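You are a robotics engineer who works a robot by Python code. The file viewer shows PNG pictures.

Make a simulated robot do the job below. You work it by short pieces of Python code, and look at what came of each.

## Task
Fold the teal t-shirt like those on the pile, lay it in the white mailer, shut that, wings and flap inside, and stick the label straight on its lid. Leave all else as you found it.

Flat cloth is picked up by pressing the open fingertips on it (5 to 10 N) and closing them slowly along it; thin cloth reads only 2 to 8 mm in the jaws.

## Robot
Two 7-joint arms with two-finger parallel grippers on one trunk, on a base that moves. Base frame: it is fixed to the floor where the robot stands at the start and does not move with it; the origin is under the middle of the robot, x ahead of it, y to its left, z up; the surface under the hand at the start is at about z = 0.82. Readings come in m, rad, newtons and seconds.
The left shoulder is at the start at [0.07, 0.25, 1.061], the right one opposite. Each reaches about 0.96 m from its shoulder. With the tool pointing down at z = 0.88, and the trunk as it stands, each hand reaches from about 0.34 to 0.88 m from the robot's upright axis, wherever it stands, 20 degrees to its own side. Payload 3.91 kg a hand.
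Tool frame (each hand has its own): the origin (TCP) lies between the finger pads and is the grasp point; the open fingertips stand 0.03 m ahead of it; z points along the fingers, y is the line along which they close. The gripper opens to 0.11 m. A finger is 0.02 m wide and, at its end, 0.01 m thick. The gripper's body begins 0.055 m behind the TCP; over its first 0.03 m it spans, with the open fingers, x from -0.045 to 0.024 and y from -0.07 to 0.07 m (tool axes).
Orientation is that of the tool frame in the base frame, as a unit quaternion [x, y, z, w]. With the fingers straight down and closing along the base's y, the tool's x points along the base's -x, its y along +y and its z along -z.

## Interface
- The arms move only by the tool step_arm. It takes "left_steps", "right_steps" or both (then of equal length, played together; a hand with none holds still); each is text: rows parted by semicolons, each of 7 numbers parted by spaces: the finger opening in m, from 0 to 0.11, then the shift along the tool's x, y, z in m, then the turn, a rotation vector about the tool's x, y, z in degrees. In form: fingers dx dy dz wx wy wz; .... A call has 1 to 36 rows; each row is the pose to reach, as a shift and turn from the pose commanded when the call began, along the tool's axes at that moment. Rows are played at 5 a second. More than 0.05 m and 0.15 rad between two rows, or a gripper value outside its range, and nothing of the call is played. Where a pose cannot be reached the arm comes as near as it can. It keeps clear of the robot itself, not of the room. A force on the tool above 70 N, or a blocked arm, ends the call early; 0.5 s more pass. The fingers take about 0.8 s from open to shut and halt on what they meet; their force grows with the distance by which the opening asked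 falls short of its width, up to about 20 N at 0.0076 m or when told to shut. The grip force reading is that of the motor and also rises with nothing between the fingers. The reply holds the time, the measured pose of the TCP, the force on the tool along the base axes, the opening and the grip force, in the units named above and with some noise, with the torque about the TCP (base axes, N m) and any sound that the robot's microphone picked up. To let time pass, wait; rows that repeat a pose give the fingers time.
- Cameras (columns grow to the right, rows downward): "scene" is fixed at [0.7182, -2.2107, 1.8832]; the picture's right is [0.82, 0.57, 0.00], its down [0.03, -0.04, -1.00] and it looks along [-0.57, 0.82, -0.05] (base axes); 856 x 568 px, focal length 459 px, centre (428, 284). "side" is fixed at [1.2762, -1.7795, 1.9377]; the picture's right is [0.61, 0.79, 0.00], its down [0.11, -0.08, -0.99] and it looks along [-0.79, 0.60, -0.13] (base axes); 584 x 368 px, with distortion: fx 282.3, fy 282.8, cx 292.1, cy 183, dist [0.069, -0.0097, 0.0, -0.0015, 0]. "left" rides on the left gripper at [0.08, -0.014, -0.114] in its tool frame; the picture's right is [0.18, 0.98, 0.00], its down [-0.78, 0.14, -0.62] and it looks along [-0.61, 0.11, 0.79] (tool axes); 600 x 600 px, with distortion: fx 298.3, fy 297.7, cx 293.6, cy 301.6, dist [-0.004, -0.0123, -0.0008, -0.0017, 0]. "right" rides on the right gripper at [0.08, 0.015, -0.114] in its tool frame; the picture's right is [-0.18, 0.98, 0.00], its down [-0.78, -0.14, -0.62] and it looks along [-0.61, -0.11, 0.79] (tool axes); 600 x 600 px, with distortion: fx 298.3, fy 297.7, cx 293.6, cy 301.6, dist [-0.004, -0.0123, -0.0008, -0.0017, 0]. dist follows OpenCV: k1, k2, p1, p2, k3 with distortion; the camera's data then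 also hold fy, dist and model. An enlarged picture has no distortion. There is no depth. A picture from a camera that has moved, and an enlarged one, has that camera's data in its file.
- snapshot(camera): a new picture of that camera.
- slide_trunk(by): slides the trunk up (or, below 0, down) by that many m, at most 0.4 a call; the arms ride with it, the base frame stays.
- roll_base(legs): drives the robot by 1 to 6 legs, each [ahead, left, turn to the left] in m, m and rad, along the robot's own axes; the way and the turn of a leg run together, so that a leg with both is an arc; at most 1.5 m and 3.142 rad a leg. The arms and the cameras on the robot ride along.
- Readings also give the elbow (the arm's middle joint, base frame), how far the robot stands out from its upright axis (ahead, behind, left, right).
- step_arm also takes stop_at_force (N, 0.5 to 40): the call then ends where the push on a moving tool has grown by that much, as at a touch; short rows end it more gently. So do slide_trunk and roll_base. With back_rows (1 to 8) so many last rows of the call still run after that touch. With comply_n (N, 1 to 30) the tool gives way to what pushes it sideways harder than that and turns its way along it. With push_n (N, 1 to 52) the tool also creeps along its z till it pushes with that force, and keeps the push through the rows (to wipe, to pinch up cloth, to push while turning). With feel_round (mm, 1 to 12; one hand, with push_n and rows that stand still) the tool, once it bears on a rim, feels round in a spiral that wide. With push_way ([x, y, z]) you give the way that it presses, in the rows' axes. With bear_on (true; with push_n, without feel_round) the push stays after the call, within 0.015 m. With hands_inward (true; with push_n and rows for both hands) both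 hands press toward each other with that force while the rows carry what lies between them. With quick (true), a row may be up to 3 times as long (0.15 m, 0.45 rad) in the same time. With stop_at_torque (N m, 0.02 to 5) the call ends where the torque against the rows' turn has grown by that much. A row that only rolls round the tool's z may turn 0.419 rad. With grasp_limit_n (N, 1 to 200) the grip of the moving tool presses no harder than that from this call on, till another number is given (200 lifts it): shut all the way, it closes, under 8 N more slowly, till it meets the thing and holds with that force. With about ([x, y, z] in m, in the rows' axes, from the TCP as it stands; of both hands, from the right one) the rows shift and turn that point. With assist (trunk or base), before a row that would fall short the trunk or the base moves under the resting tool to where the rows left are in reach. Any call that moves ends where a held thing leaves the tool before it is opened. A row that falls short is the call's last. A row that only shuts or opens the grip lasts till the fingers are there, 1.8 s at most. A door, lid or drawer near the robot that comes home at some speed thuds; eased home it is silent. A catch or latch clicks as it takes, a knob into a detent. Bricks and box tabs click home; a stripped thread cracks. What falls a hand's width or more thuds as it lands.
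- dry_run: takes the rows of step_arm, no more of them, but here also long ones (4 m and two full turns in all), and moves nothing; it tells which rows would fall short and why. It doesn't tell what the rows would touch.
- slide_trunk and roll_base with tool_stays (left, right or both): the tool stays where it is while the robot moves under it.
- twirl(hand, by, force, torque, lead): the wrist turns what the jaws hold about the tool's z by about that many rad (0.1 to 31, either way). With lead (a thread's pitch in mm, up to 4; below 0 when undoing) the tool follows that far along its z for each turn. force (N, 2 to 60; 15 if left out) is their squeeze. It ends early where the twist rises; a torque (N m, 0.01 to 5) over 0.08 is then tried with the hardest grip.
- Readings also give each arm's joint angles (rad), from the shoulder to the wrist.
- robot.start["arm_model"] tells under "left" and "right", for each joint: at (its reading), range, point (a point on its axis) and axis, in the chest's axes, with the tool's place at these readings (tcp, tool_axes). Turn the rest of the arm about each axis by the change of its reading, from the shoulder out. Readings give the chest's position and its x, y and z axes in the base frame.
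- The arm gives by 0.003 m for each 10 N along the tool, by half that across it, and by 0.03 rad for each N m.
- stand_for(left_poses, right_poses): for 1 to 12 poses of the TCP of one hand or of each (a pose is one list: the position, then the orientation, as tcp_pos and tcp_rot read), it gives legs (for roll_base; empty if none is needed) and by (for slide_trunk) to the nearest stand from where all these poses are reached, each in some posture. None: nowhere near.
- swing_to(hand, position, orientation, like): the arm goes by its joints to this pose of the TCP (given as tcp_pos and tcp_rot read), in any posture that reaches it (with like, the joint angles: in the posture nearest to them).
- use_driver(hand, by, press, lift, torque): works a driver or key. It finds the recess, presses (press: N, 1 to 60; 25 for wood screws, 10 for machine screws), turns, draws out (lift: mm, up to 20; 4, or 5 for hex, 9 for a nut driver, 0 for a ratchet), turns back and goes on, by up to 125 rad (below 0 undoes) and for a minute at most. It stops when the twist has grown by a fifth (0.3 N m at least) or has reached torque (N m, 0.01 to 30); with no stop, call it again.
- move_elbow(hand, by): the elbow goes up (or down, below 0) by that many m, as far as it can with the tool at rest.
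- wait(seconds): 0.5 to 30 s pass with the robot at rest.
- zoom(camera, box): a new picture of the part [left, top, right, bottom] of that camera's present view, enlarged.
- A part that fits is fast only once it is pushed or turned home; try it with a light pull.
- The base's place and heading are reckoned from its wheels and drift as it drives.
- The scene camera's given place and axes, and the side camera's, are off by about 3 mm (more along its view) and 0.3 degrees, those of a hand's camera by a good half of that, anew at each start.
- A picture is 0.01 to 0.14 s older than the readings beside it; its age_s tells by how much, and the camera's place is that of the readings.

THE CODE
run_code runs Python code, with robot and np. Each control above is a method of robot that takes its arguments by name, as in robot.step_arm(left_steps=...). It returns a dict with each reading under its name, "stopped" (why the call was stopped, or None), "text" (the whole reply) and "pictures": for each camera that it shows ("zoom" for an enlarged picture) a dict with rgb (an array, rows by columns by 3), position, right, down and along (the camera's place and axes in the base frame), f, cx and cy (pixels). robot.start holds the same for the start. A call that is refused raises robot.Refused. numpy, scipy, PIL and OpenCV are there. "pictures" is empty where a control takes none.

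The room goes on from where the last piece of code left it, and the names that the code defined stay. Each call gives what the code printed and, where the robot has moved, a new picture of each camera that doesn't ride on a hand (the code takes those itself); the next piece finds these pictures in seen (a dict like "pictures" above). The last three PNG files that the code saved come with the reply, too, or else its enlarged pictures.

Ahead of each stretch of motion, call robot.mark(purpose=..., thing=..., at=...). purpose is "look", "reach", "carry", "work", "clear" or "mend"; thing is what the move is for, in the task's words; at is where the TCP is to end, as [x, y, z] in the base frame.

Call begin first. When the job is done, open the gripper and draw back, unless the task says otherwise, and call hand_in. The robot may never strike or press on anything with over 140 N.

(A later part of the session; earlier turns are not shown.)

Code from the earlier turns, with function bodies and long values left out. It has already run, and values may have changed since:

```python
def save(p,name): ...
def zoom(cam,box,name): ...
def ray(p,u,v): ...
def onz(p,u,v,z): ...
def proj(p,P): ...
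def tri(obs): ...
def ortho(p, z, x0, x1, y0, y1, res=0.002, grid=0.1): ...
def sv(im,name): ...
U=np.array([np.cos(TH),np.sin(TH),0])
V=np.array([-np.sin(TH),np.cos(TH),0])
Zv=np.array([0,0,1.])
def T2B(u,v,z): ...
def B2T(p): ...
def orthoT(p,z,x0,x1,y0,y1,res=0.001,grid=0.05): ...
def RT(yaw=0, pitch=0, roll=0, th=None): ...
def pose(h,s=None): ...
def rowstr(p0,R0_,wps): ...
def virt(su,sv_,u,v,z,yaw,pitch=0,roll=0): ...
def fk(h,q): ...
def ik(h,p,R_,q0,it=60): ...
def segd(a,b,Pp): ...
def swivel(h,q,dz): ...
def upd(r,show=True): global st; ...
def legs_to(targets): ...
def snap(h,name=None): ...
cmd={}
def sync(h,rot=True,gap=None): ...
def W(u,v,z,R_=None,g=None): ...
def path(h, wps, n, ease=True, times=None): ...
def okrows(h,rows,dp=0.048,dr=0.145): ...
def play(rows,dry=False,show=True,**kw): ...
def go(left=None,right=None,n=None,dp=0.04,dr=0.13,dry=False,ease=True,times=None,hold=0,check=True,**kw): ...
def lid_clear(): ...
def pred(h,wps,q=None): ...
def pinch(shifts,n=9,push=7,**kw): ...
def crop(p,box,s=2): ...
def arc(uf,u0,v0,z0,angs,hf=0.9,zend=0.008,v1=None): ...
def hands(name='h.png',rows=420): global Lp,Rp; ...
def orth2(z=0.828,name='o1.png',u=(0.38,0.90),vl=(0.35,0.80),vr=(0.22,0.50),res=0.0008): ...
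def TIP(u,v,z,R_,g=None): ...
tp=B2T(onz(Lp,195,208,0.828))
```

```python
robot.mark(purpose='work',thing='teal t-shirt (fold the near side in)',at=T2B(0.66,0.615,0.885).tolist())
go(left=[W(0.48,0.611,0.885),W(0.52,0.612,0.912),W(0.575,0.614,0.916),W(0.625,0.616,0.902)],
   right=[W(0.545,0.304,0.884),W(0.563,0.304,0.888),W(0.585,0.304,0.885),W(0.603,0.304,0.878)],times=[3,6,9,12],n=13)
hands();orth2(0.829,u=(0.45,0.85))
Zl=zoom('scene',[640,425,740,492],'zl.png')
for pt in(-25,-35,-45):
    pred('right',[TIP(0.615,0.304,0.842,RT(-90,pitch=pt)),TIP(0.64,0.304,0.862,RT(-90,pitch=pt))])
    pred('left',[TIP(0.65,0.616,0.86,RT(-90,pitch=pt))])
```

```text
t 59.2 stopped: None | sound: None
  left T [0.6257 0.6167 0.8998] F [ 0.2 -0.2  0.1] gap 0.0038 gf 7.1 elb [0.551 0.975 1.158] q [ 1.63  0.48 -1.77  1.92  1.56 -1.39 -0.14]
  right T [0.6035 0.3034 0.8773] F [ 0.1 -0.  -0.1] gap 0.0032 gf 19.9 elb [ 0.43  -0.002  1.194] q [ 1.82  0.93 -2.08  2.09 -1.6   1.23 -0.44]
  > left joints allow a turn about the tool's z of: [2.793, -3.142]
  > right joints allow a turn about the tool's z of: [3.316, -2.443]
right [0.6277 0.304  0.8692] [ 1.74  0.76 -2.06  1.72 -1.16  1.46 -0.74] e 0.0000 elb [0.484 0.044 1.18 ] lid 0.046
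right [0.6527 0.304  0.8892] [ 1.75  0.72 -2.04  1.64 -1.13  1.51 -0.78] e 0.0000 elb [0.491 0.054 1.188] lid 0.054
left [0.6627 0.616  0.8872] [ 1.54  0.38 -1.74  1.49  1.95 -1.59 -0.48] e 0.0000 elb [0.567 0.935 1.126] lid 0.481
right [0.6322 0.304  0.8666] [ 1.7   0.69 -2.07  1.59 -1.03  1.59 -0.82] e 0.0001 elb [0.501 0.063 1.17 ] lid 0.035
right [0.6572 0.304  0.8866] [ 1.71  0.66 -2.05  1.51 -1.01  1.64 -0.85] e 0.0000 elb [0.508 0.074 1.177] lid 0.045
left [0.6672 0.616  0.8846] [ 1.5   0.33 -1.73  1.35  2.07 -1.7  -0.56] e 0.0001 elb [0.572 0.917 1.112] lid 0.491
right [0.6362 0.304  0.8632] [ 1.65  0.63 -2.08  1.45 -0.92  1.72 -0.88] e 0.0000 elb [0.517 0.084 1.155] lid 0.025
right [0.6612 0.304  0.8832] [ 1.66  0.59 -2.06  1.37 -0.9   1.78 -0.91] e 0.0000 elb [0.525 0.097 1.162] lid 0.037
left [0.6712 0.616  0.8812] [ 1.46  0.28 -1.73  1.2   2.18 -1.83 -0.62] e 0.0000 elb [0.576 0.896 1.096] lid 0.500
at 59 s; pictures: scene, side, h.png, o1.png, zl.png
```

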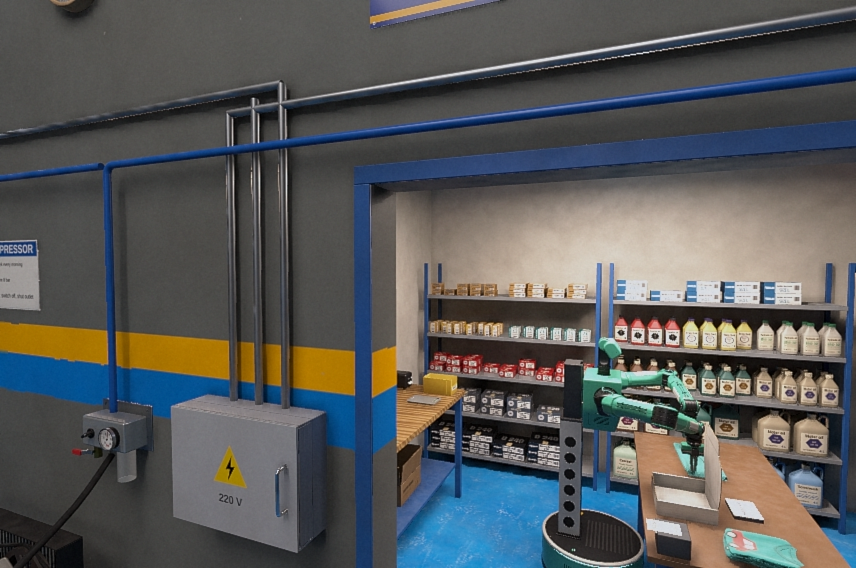

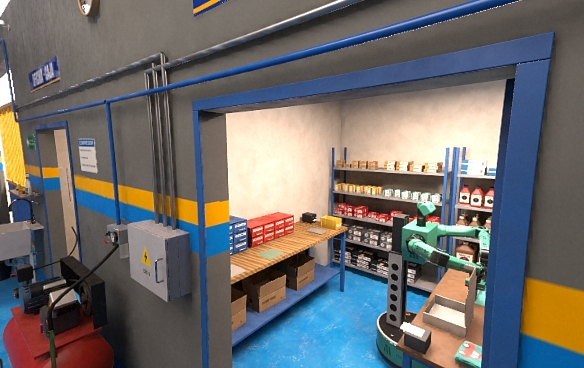

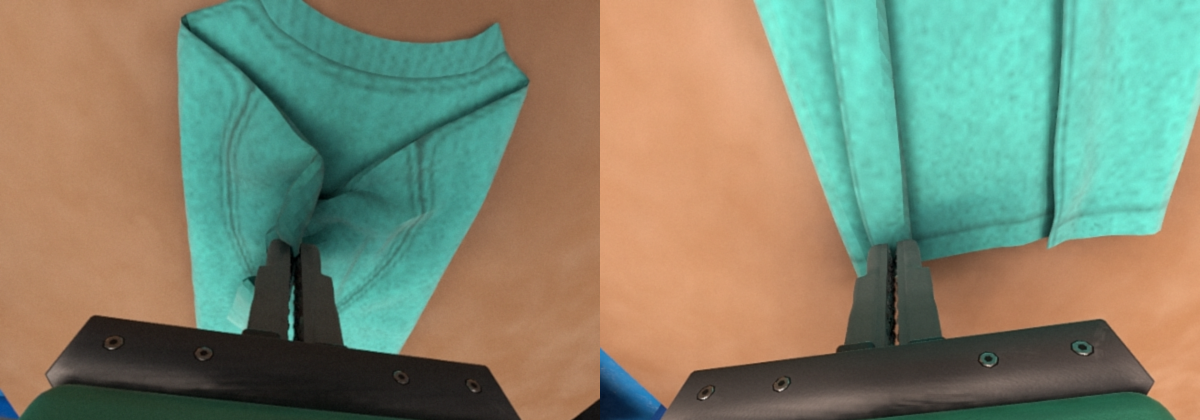

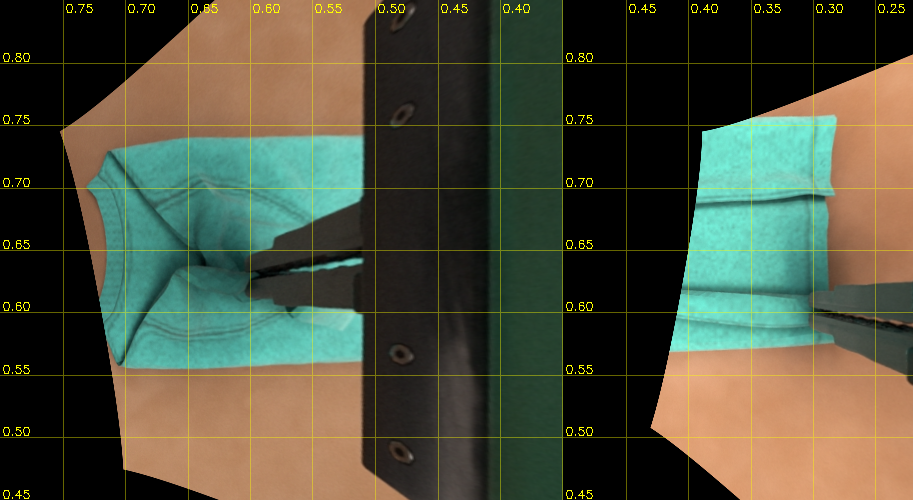

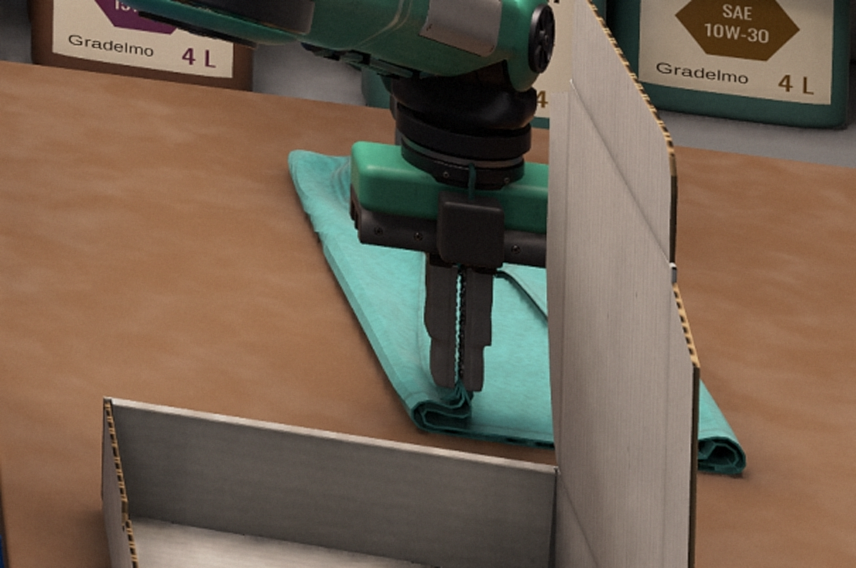

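```python
Rr=RT(-90,pitch=-42,roll=-22); Rl=RT(-90,pitch=-50)
pred('right',[TIP(0.61,0.304,0.846,RT(-90,pitch=-21,roll=-11)),TIP(0.619,0.304,0.846,Rr),TIP(0.645,0.312,0.868,Rr),TIP(0.66,0.32,0.92,RT(-90,pitch=-20,roll=-10))])
go(left=[TIP(0.648,0.617,0.860,Rl)],right=[TIP(0.619,0.304,0.846,Rr)],n=8,dry=True)
```

```text
right [0.6208 0.3093 0.8735] [ 1.78  0.69 -2.1   1.79 -1.27  1.51 -0.56] e 0.0000 elb [0.497 0.063 1.196] lid 0.074
right [0.6391 0.3124 0.8667] [ 1.69  0.5  -2.15  1.46 -1.04  1.81 -0.6 ] e 0.0000 elb [0.541 0.128 1.172] lid 0.065
right [0.6651 0.3204 0.8887] [ 1.71  0.46 -2.13  1.37 -1.02  1.86 -0.64] e 0.0000 elb [0.548 0.144 1.179] lid 0.080
right [0.6703 0.3249 0.9478] [ 1.87  0.63 -2.05  1.65 -1.17  1.61 -0.64] e 0.0000 elb [0.506 0.085 1.23 ] lid 0.109
dry: every row is in reach
at 59 s; pictures: scene, side
```

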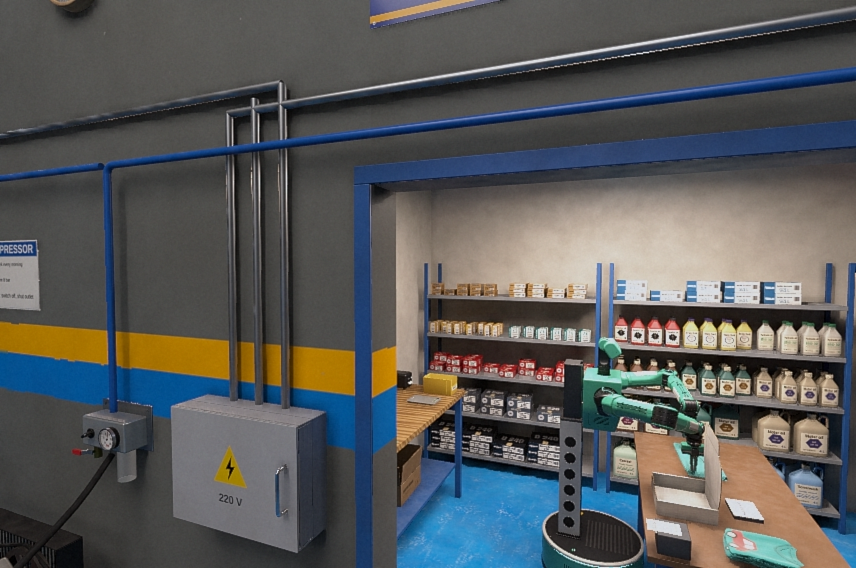

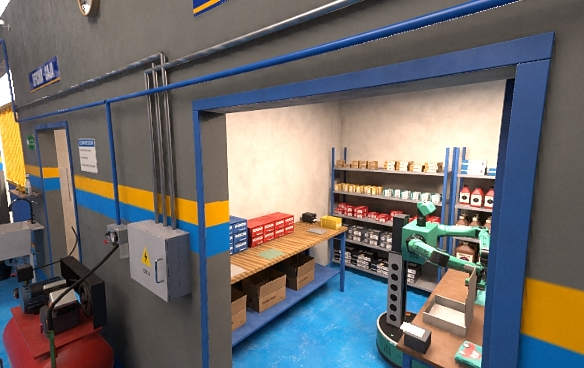

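```python
Rr=RT(-90,pitch=-38,roll=-22); Rl=RT(-90,pitch=-48)
go(left=[TIP(0.638,0.617,0.868,RT(-90,pitch=-24)),TIP(0.648,0.617,0.862,Rl)],right=[TIP(0.612,0.304,0.849,RT(-90,pitch=-19,roll=-13)),TIP(0.620,0.304,0.847,Rr)],n=8)
lid_clear()
robot.mark(purpose='clear',thing='teal t-shirt (let go of the near side)',at=T2B(0.66,0.62,0.97).tolist())
go(left=[TIP(0.648,0.617,0.863,Rl,0.022),TIP(0.68,0.617,0.88,Rl,0.024),TIP(0.67,0.62,0.945,RT(-90,pitch=-15),0.03)],
   right=[TIP(0.620,0.304,0.848,Rr,0.02),TIP(0.648,0.308,0.866,Rr,0.022),TIP(0.64,0.32,0.935,RT(-90,pitch=-10,roll=-8),0.03)],times=[3,6,11],n=11,ease=False)
lid_clear();hands();orth2(0.831,u=(0.45,0.85),vl=(0.3,0.8),vr=(0.22,0.55))
Zl=zoom('scene',[650,415,750,492],'zl.png')
```

```text
t 61.5 stopped: None | sound: None
  left T [0.6703 0.6169 0.8804] F [-0.2  0.7  1.5] gap 0.0038 gf 7.2 elb [0.575 0.896 1.089] q [ 1.44  0.27 -1.71  1.19  2.19 -1.87 -0.61]
  right T [0.6392 0.3131 0.8679] F [0.  0.5 0. ] gap 0.0029 gf 19.7 elb [0.535 0.12  1.18 ] q [ 1.71  0.52 -2.13  1.52 -1.1   1.77 -0.57]
  > left joints allow a turn about the tool's z of: [2.443, -4.014]
  > right joints allow a turn about the tool's z of: [3.665, -2.443]
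elbow [0.5375 0.1194 1.1783] wrist [0.7524 0.3694 1.0092] lid dist 0.06827804539321078
t 69.6 stopped: None | sound: None
  left T [0.6774 0.6202 0.9725] F [-0.1  0.3  0.4] gap 0.0307 gf 0.0 elb [0.558 0.953 1.183] q [ 1.69  0.42 -1.69  1.6   1.92 -1.6  -0.41]
  right T [0.6457 0.3241 0.9633] F [ 0.2 -0.   0. ] gap 0.0285 gf 0.1 elb [0.474 0.052 1.242] q [ 1.93  0.74 -2.01  1.86 -1.29  1.52 -0.54]
  > left joints allow a turn about the tool's z of: [2.618, -3.84]
  > right joints allow a turn about the tool's z of: [3.665, -2.443]
elbow [0.4751 0.0505 1.2407] wrist [0.6751 0.3492 1.1509] lid dist 0.12249206424755987
at 70 s; pictures: scene, side, h.png, o1.png, zl.png
```

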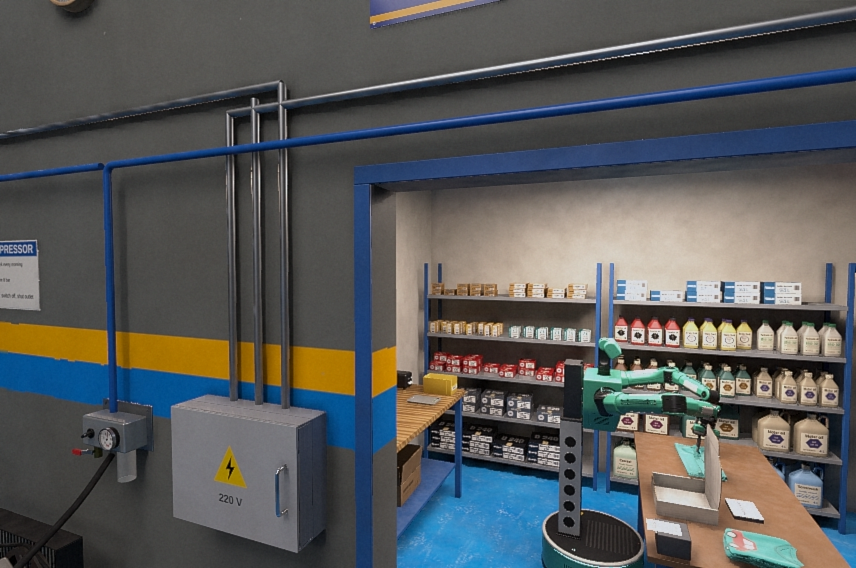

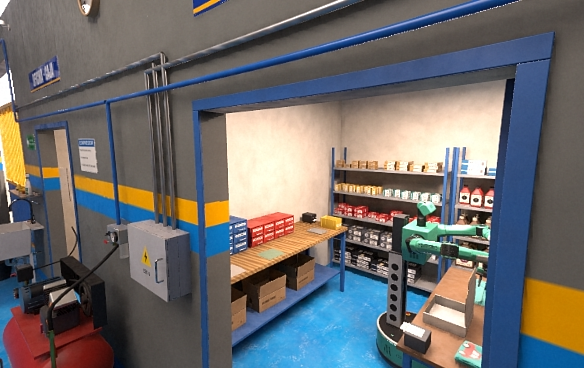

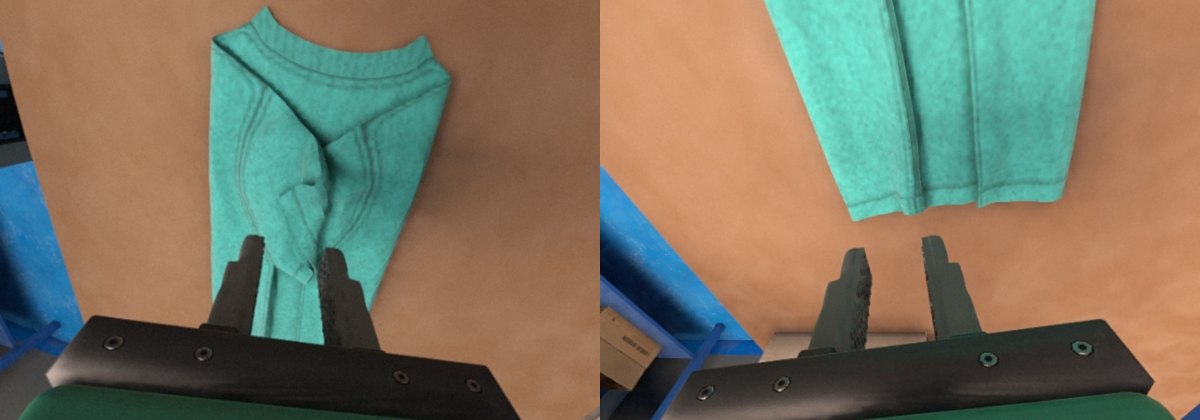

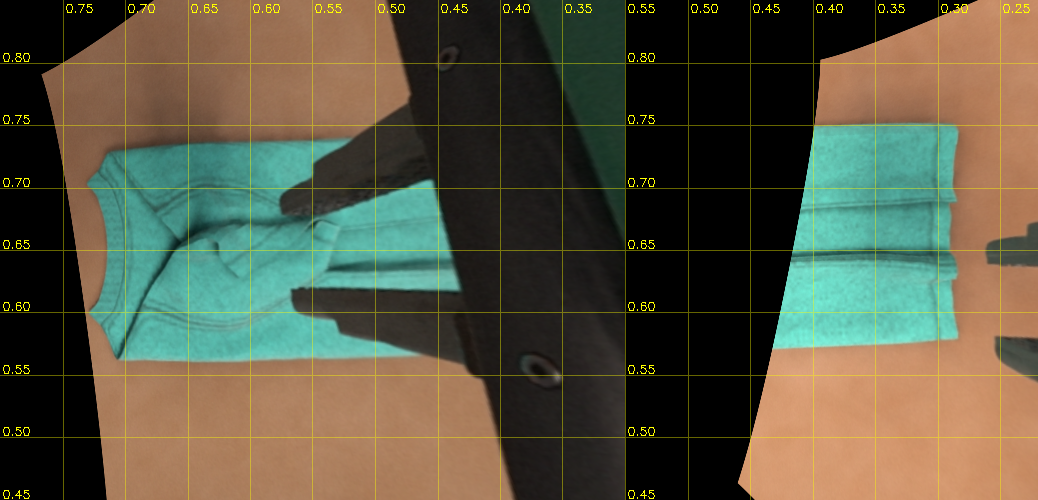

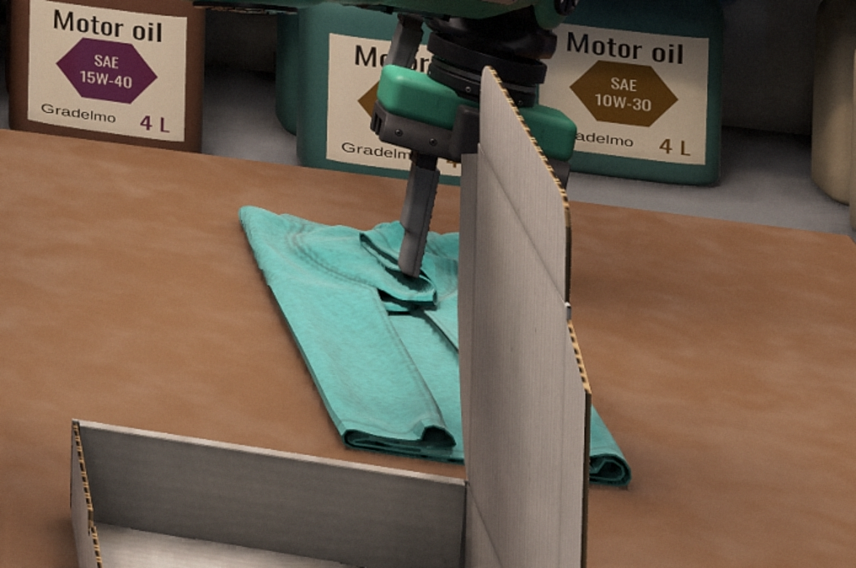

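```python
sync('left',rot=False);sync('right',rot=False)
def RL(roll=0): return RT(-180,pitch=-8,roll=roll)
def RR(roll=0): return RT(0,pitch=8,roll=roll)
lw=[TIP(0.72,0.47,0.93,RT(-140,pitch=-10),0.038),TIP(0.735,0.315,0.875,RL(),0.038),TIP(0.735,0.315,0.83,RL(),0.038),TIP(0.728,0.5,0.95,RL(-15),0.0),TIP(0.72,0.665,0.865,RL(-48),0.0)]
rw=[TIP(0.60,0.31,0.92,RT(-40,pitch=4),0.038),TIP(0.595,0.315,0.875,RR(),0.038),TIP(0.595,0.315,0.83,RR(),0.038),TIP(0.588,0.5,0.95,RR(-15),0.0),TIP(0.58,0.665,0.865,RR(-48),0.0)]
print(robot.dry_run(left_steps=rowstr(*cmd['left'][:2],lw),right_steps=rowstr(*cmd['right'][:2],rw))['text'])
pred('left',lw);pred('right',rw)
```

```text
left hand would fall short: row 2, 3 (row 2: joint 2 at its end (1 is at the shoulder); short by 0.016 m and 0.07 rad; another posture of the arm reaches the last pose; with assist the robot looks for a place from which the rows are in reach)
left [0.7252 0.47   0.9595] [ 1.62  0.04 -1.63  1.18  1.79 -1.61 -1.3 ] e 0.0000 elb [0.588 0.799 1.158] lid 0.354
left [0.7392 0.315  0.9047] [ 1.5  -0.38 -1.62  0.48  1.67 -1.59 -2.19] e 0.0704 elb [0.55  0.638 1.115] lid 0.284
left [0.7392 0.315  0.8597] [ 1.43 -0.38 -1.61  0.44  1.61 -1.55 -2.22] e 0.0849 elb [0.547 0.638 1.087] lid 0.296
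left [0.7322 0.5077 0.9787] [ 1.51  0.24 -1.43  1.36  1.73 -1.51 -2.03] e 0.0000 elb [0.581 0.879 1.121] lid 0.436
left [0.7242 0.6871 0.8849] [ 1.1   0.75 -1.2   1.55  1.99 -1.18 -2.61] e 0.0000 elb [0.465 1.063 1.008] lid 0.689
right [0.5979 0.31   0.9499] [ 1.92  0.96 -1.98  2.16 -1.54  1.33 -1.29] e 0.0000 elb [ 0.416 -0.011  1.215] lid 0.137
right [0.5908 0.315  0.9047] [ 1.85  0.95 -2.04  2.21 -1.73  1.24 -1.89] e 0.0000 elb [ 0.422 -0.01   1.198] lid 0.129
right [0.5908 0.315  0.8597] [ 1.77  0.93 -2.08  2.19 -1.83  1.17 -1.85] e 0.0000 elb [ 0.432 -0.005  1.179] lid 0.118
right [0.5838 0.5077 0.9787] [ 1.92  0.31 -1.87  2.01 -1.47  1.54 -1.53] e 0.0000 elb [0.55  0.201 1.265] lid 0.180
right [0.5758 0.6871 0.8849] [ 1.63 -0.38 -2.    1.25 -1.48  1.99 -1.59] e 0.0228 elb [0.55  0.471 1.154] lid 0.337
at 70 s; pictures: scene, side
```

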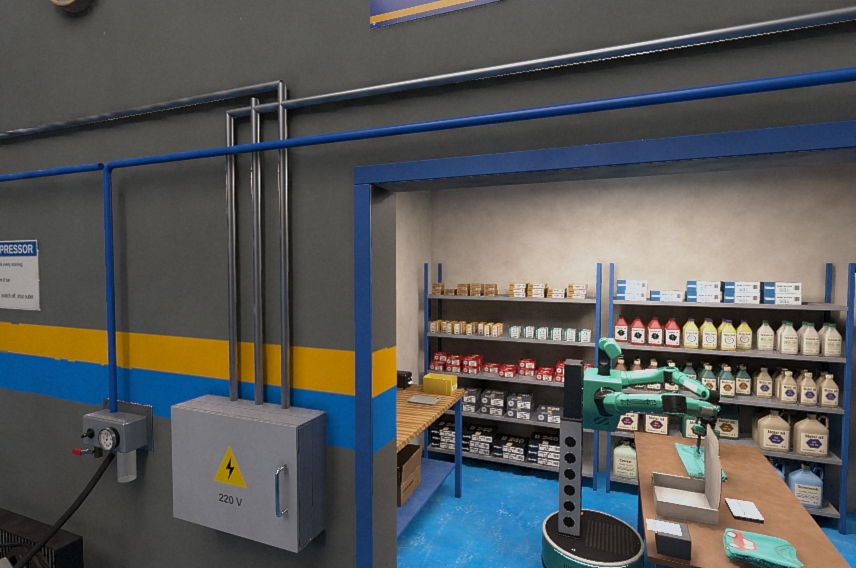

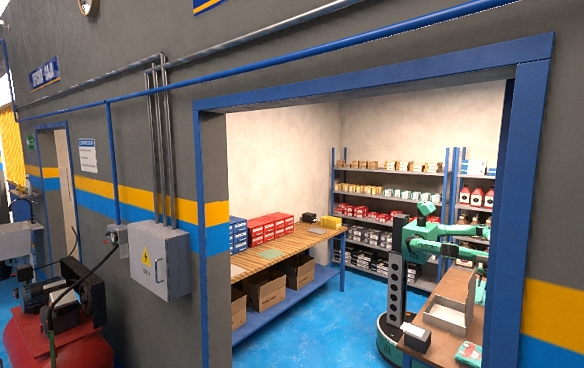

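```python
def dry2(lw,rw,du=0,dv=0,dz=0):
    off=T2B(du,dv,dz); a={}
    if lw: a['left_steps']=rowstr(*cmd['left'][:2],[(p-off,R_,g) for p,R_,g in lw])
    if rw: a['right_steps']=rowstr(*cmd['right'][:2],[(p-off,R_,g) for p,R_,g in rw])
    return robot.dry_run(**a)['text']
for pl,pr,du,dv in [(-2,14,0,0),(0,16,0,0),(-5,11,0.02,-0.03),(-8,8,0.03,-0.04),(-5,11,0.0,-0.05)]:
    RL=lambda roll=0: RT(-180,pitch=pl,roll=roll)
    RR=lambda roll=0: RT(0,pitch=pr,roll=roll)
    lw=[TIP(0.72,0.47,0.93,RT(-140,pitch=-5),0.038),TIP(0.735,0.315,0.875,RL(),0.038),TIP(0.735,0.313,0.825,RL(),0.038),TIP(0.728,0.5,0.95,RL(-15),0.0),TIP(0.72,0.665,0.865,RL(-45),0.0),TIP(0.72,0.69,0.885,RL(-45),0.02)]
    rw=[TIP(0.60,0.31,0.92,RT(-40,pitch=4),0.038),TIP(0.595,0.315,0.875,RR(),0.038),TIP(0.595,0.313,0.825,RR(),0.038),TIP(0.588,0.5,0.95,RR(-15),0.0),TIP(0.58,0.665,0.865,RR(-45),0.0),TIP(0.58,0.69,0.885,RR(-45),0.02)]
    print(pl,pr,du,dv,dry2(lw,rw,du,dv))
```

```text
-2 14 0 0 left hand would fall short: row 3 (row 3: joint 2 at its end (1 is at the shoulder); short by 0.041 m and 0.0 rad; another posture of the arm reaches the last pose; with assist the robot looks for a place from which the rows are in reach)
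right hand would fall short: row 6 (row 6: joint 2, 6 at its end (1 is at the shoulder); short by 0.011 m and 0.0 rad; no clear posture reaches the last pose from here; it does with the base 0.071 m ahead and 0.071 to the left; it does with the tool turned by [0.14, 0.192, -0.105] rad about the base axes; with assist the robot looks for a place from which the rows are in reach)
0 16 0 0 right hand would fall short: row 6 (row 6: joint 2, 6 at its end (1 is at the shoulder); short by 0.01 m and 0.0 rad; no clear posture reaches the last pose from here; it does with the base 0.071 m ahead and 0.071 to the left; it does with the tool turned by [0.14, 0.209, -0.087] rad about the base axes; with assist the robot looks for a place from which the rows are in reach)
-5 11 0.02 -0.03 right hand would fall short: row 5, 6 (row 5: joint 2, 6 at its end (1 is at the shoulder); short by 0.011 m and 0.035 rad; no clear posture reaches the last pose from here; it does with the base 0.071 m ahead and 0.071 to the left; it does with the tool turned by [0.14, 0.192, -0.105] rad about the base axes; with assist the robot looks for a place from which the rows are in reach)
-8 8 0.03 -0.04 right hand would fall short: row 5, 6 (row 5: joint 2, 6 at its end (1 is at the shoulder); short by 0.018 m and 0.052 rad; no clear posture reaches the last pose from here; it does with the base 0.071 m ahead and 0.071 to the left; it does with the tool turned by [0.244, 0.087, 0.017] rad about the base axes; with assist the robot looks for a place from which the rows are in reach)
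-5 11 0.0 -0.05 right hand would fall short: row 5, 6 (row 5: joint 2, 6 at its end (1 is at the shoulder); short by 0.023 m and 0.052 rad; no clear posture reaches the last pose from here; it does with the base 0.071 m ahead and 0.071 to the left; it does with the tool turned by [0.244, 0.087, 0.035] rad about the base axes; with assist the robot looks for a place from which the rows are in reach)
at 70 s; pictures: scene, side
```

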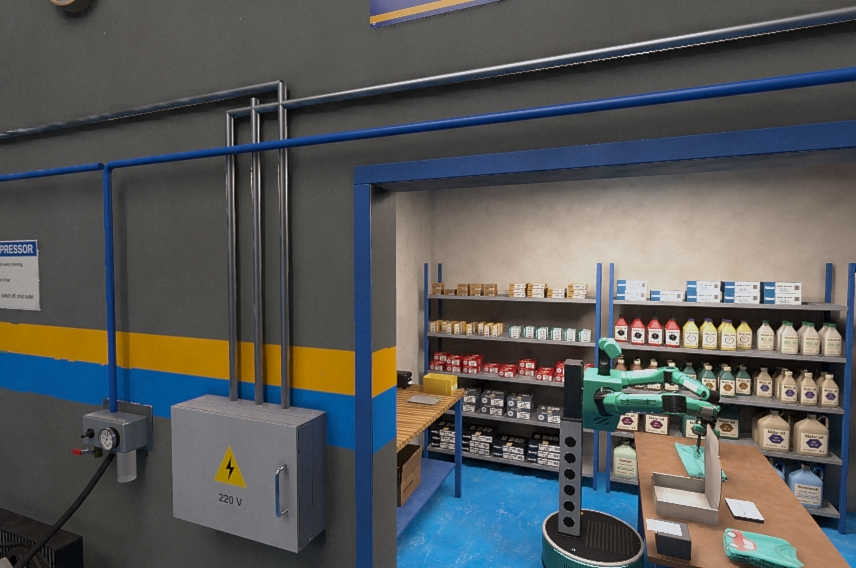

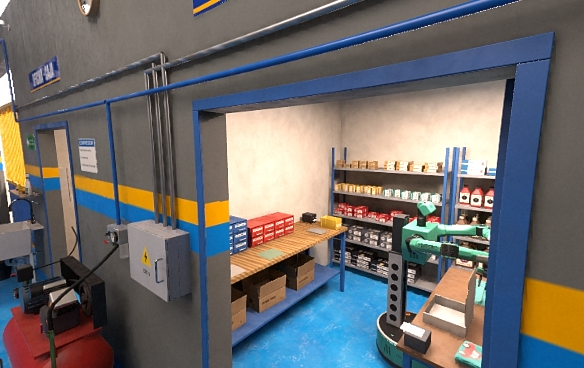

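```python
RL=lambda roll=0: RT(-180,pitch=2,roll=roll)
RR=lambda roll=0: RT(0,pitch=12,roll=roll)
robot.mark(purpose='reach',thing='teal t-shirt (hem corners)',at=T2B(0.595,0.312,0.86).tolist())
go(left=[TIP(0.715,0.47,0.925,RT(-140,pitch=-4),0.038),TIP(0.733,0.315,0.872,RL(),0.038)],
   right=[TIP(0.605,0.315,0.905,RT(-40,pitch=6),0.038),TIP(0.597,0.313,0.872,RR(),0.038)],times=[1,2])
hands();orth2(0.833,u=(0.45,0.85),vl=(0.2,0.55),vr=(0.2,0.55))
Zl=zoom('scene',[650,405,770,492],'zl.png')
```

```text
t 74.3 stopped: None | sound: None
  left T [0.7322 0.3146 0.9025] F [0. 0. 0.] gap 0.0368 gf 0.1 elb [0.553 0.646 1.131] q [ 1.54 -0.36 -1.7   0.78  1.6  -1.45 -2.  ]
  right T [0.5913 0.312  0.9015] F [0.  0.1 0. ] gap 0.0378 gf 0.1 elb [ 0.414 -0.013  1.202] q [ 1.86  0.97 -2.07  2.25 -1.82  1.2  -1.83]
  > left joints allow a turn about the tool's z of: [0.873, -4.887]
  > right joints allow a turn about the tool's z of: [4.887, -1.222]
at 74 s; pictures: scene, side, h.png, o1.png, zl.png
```

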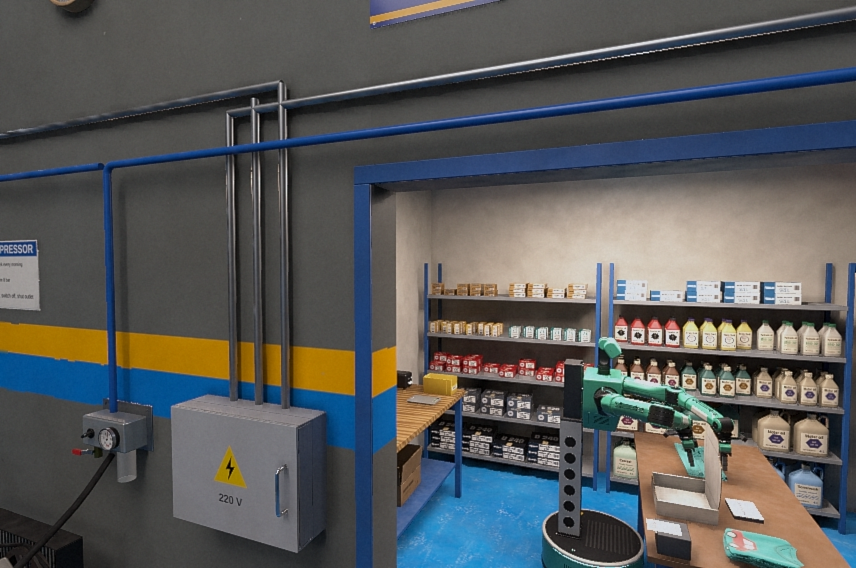

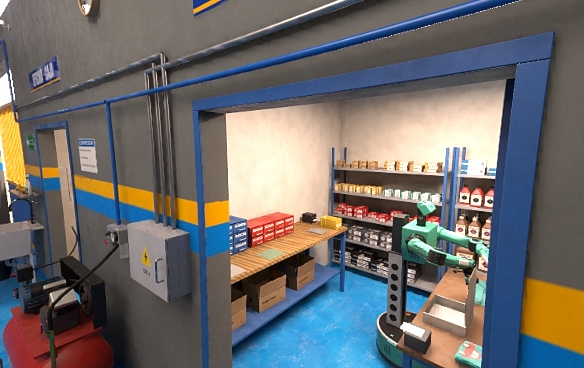

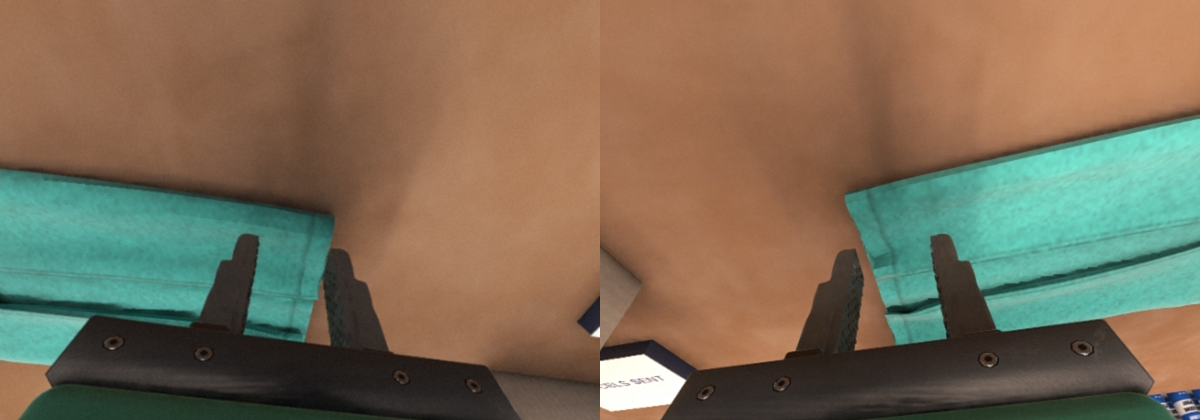

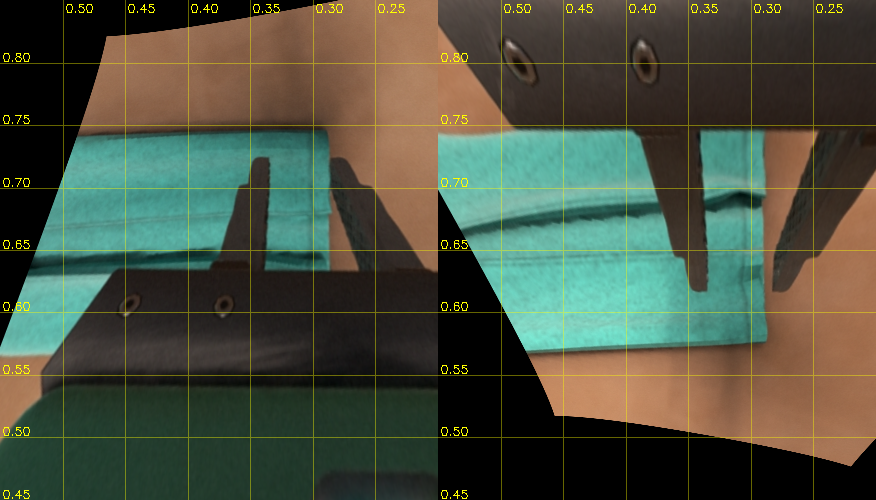

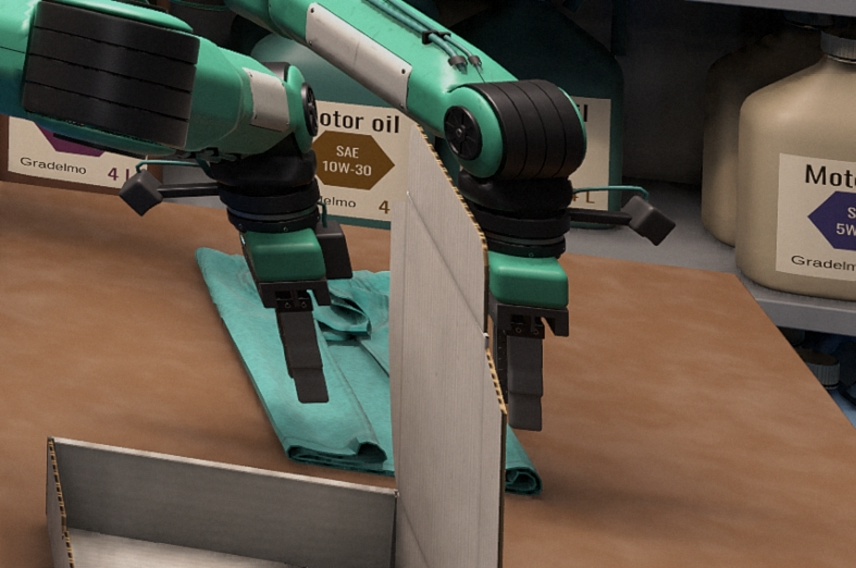

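```python
go(left=[TIP(0.731,0.319,0.837,RL())],right=[TIP(0.592,0.319,0.838,RR())],dp=0.015)
play({h:[tuple(cmd[h])]*5 for h in('left','right')},push_n=8)
robot.mark(purpose='work',thing='teal t-shirt (pinch the hem and fold it up to the shoulders)',at=T2B(0.58,0.68,0.89).tolist())
pinch({'left':0.014*V,'right':0.014*V},n=9,push=8)
hands()
Zl=zoom('scene',[675,450,735,490],'zl.png')
```

```text
t 75.4 stopped: None | sound: None
  left T [0.7307 0.3194 0.8672] F [0.3 0.  0.1] gap 0.0368 gf 0.1 elb [0.552 0.649 1.11 ] q [ 1.49 -0.36 -1.71  0.78  1.57 -1.42 -1.99]
  right T [0.5862 0.318  0.8674] F [ 0.3 -0.1 -0.1] gap 0.0378 gf 0.0 elb [ 0.427 -0.007  1.186] q [ 1.78  0.95 -2.1   2.25 -1.92  1.17 -1.78]
  > left joints allow a turn about the tool's z of: [0.873, -4.887]
  > right joints allow a turn about the tool's z of: [4.887, -1.222]
t 76.7 stopped: None | sound: None
  left T [0.7308 0.3185 0.856 ] F [-0.2 -0.8  4.6] gap 0.0368 gf 0.1 elb [0.551 0.646 1.103] q [ 1.47 -0.36 -1.72  0.77  1.55 -1.4  -2.  ]
  right T [0.5884 0.3182 0.8571] F [ 1.6 -0.1  4.4] gap 0.0374 gf 0.1 elb [ 0.43  -0.005  1.18 ] q [ 1.76  0.94 -2.1   2.23 -1.94  1.16 -1.77]
  > left joints allow a turn about the tool's z of: [0.873, -4.887]
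  > right joints allow a turn about the tool's z of: [4.887, -1.222]
t 79.1 stopped: None | sound: None
  left T [0.7305 0.332  0.8557] F [ 0.5 -2.3  7.5] gap 0.007 gf 9.7 elb [0.558 0.665 1.103] q [ 1.47 -0.31 -1.72  0.84  1.54 -1.4  -1.97]
  right T [0.5886 0.3322 0.8562] F [ 0.4 -2.2  7.9] gap 0.0038 gf 19.6 elb [0.443 0.005 1.179] q [ 1.74  0.9  -2.09  2.23 -1.95  1.17 -1.73]
  > left joints allow a turn about the tool's z of: [0.873, -4.887]
  > right joints allow a turn about the tool's z of: [4.887, -1.396]
at 79 s; pictures: scene, side, h.png, zl.png
```

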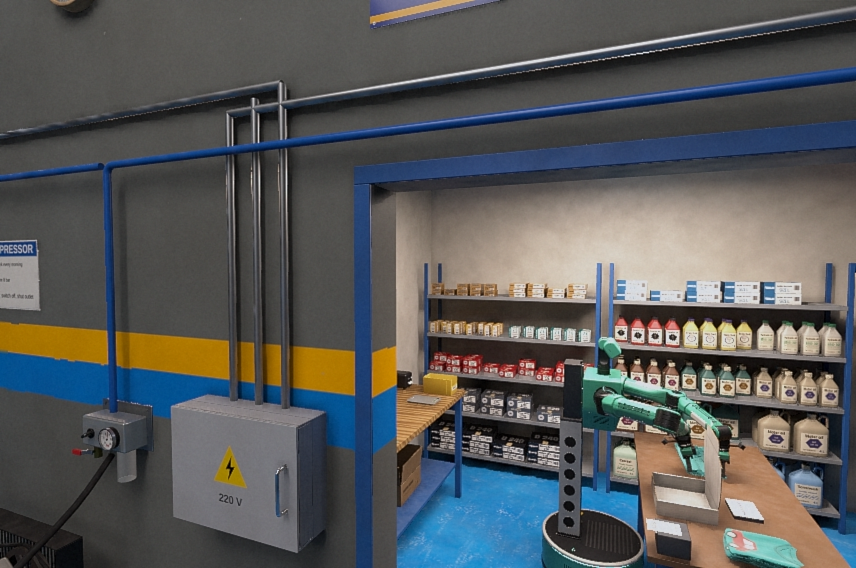

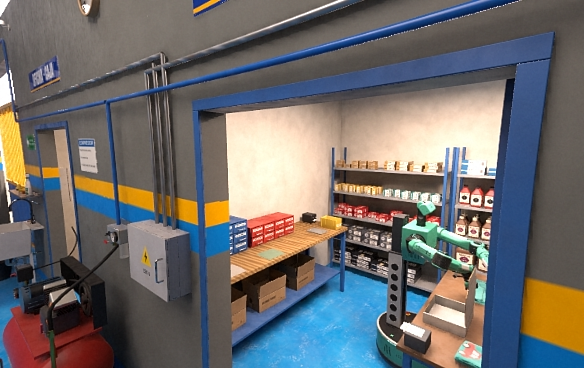

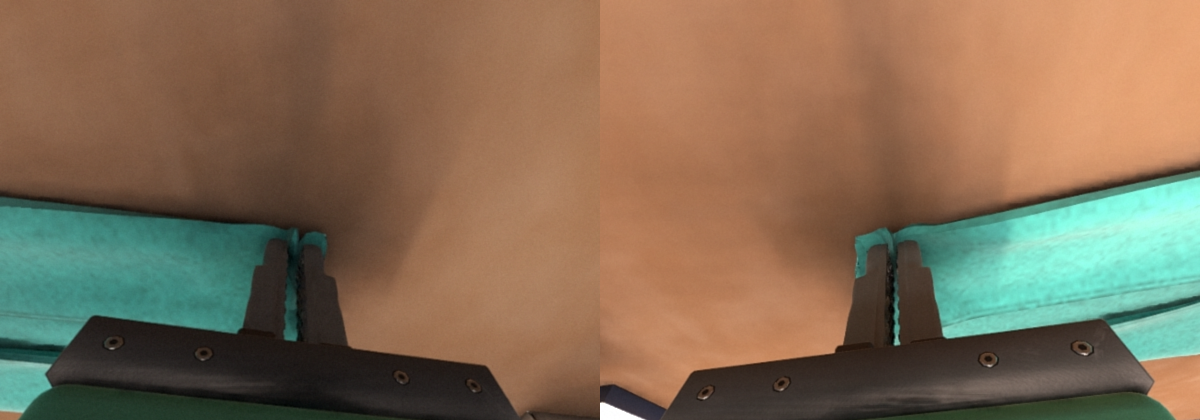

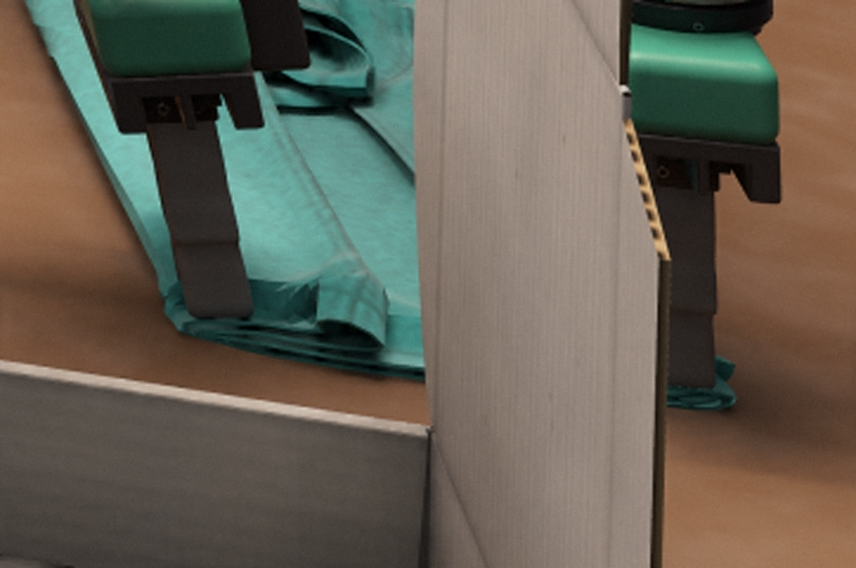

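```python
for h in('left','right'): cmd[h][0]=cmd[h][0]-0.002*Zv
def hem(a,u0,RF):
    f=a/180; ar=np.radians(a)
    return TIP(u0-0.014*f,0.499-0.167*np.cos(ar),0.826+0.112*np.sin(ar)+0.036*f,RF(-40*min(1,max(0,(a-20)/140))))
angs=[15,35,55,75,95,115,135,150]
go(left=[hem(a,0.732,RL) for a in angs],right=[hem(a,0.594,RR) for a in angs],times=angs,n=16)
hands(rows=600)
Zl=zoom('scene',[650,405,750,485],'zl.png')
Zm=zoom('side',[425,255,487,312],'zm.png')
```

```text
t 83.7 stopped: None | sound: None
  left T [0.7202 0.6624 0.9338] F [-1.2 -0.2 -1.3] gap 0.0051 gf 20.0 elb [0.484 1.069 1.071] q [ 1.33  0.76 -1.38  1.75  1.77 -1.08 -2.24]
  right T [0.5769 0.6612 0.9345] F [0.2 0.2 0. ] gap 0.0035 gf 19.9 elb [0.552 0.433 1.237] q [ 1.85 -0.28 -1.96  1.54 -1.4   1.79 -1.51]
  > left joints allow a turn about the tool's z of: [0.698, -5.934]
  > right joints allow a turn about the tool's z of: [2.618, -1.396]
at 84 s; pictures: scene, side, h.png, zl.png, zm.png
```

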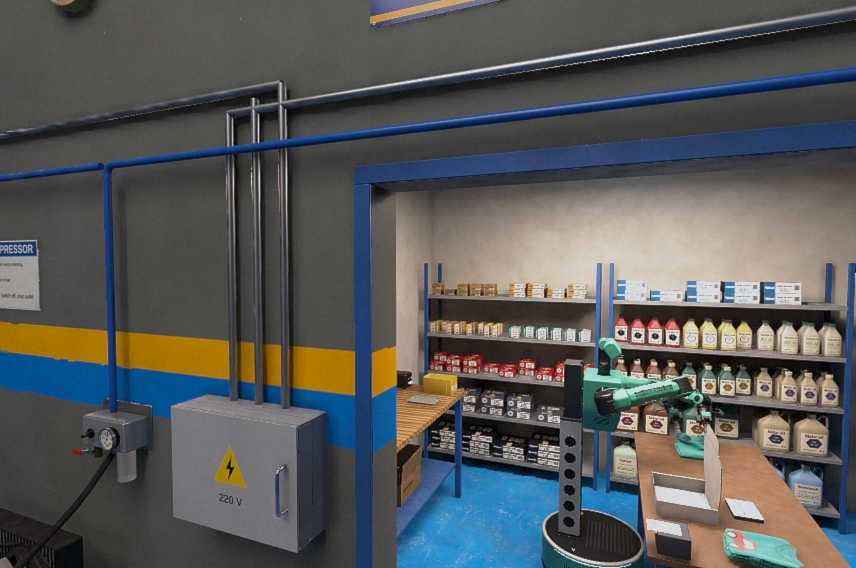

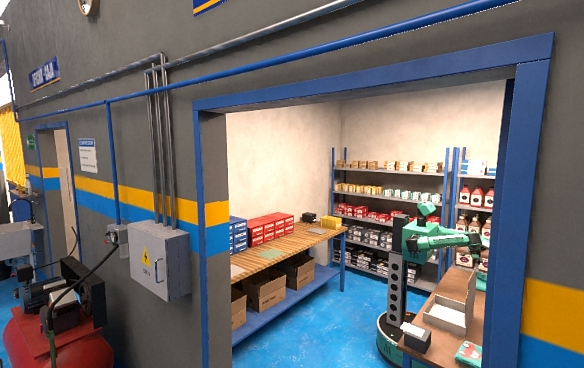

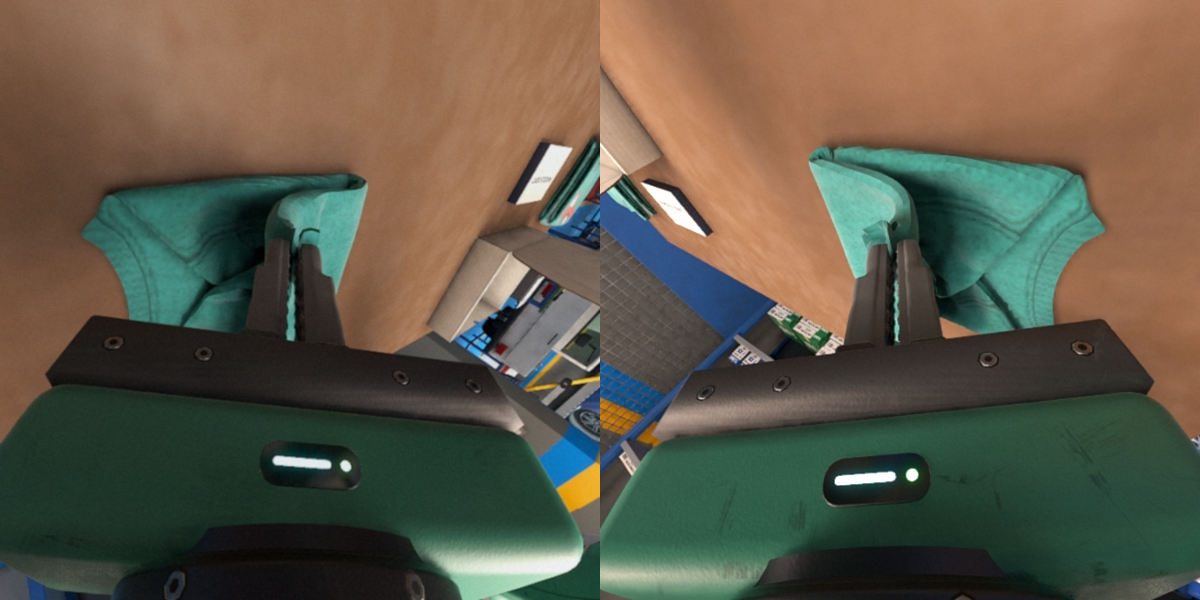

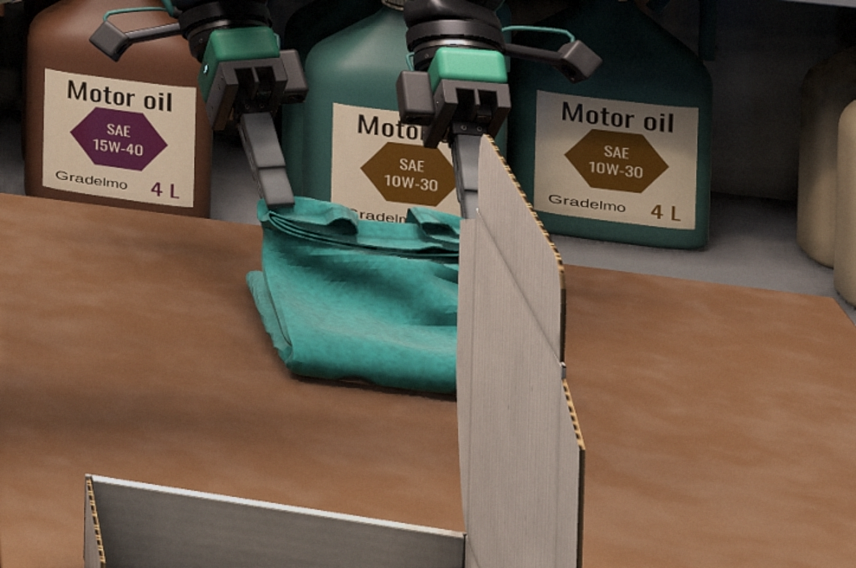

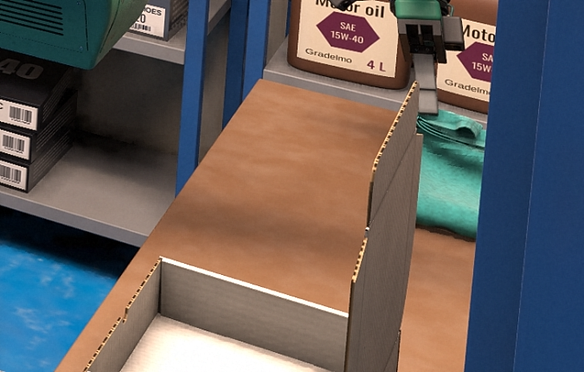

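```python
orth2(0.832,u=(0.48,0.82),vl=(0.42,0.82),vr=(0.42,0.82),res=0.0007)
print(B2T(onz(Lp,367,183,0.836)),B2T(onz(Rp,209,156,0.836)),B2T(onz(Lp,80,233,0.825)),B2T(onz(Rp,505,229,0.825)))
```

```text
[0.7355 0.5005 0.836 ] [0.5796 0.5003 0.836 ] [0.7072 0.7308 0.825 ] [0.6    0.7323 0.825 ]
at 84 s; pictures: o1.png
```

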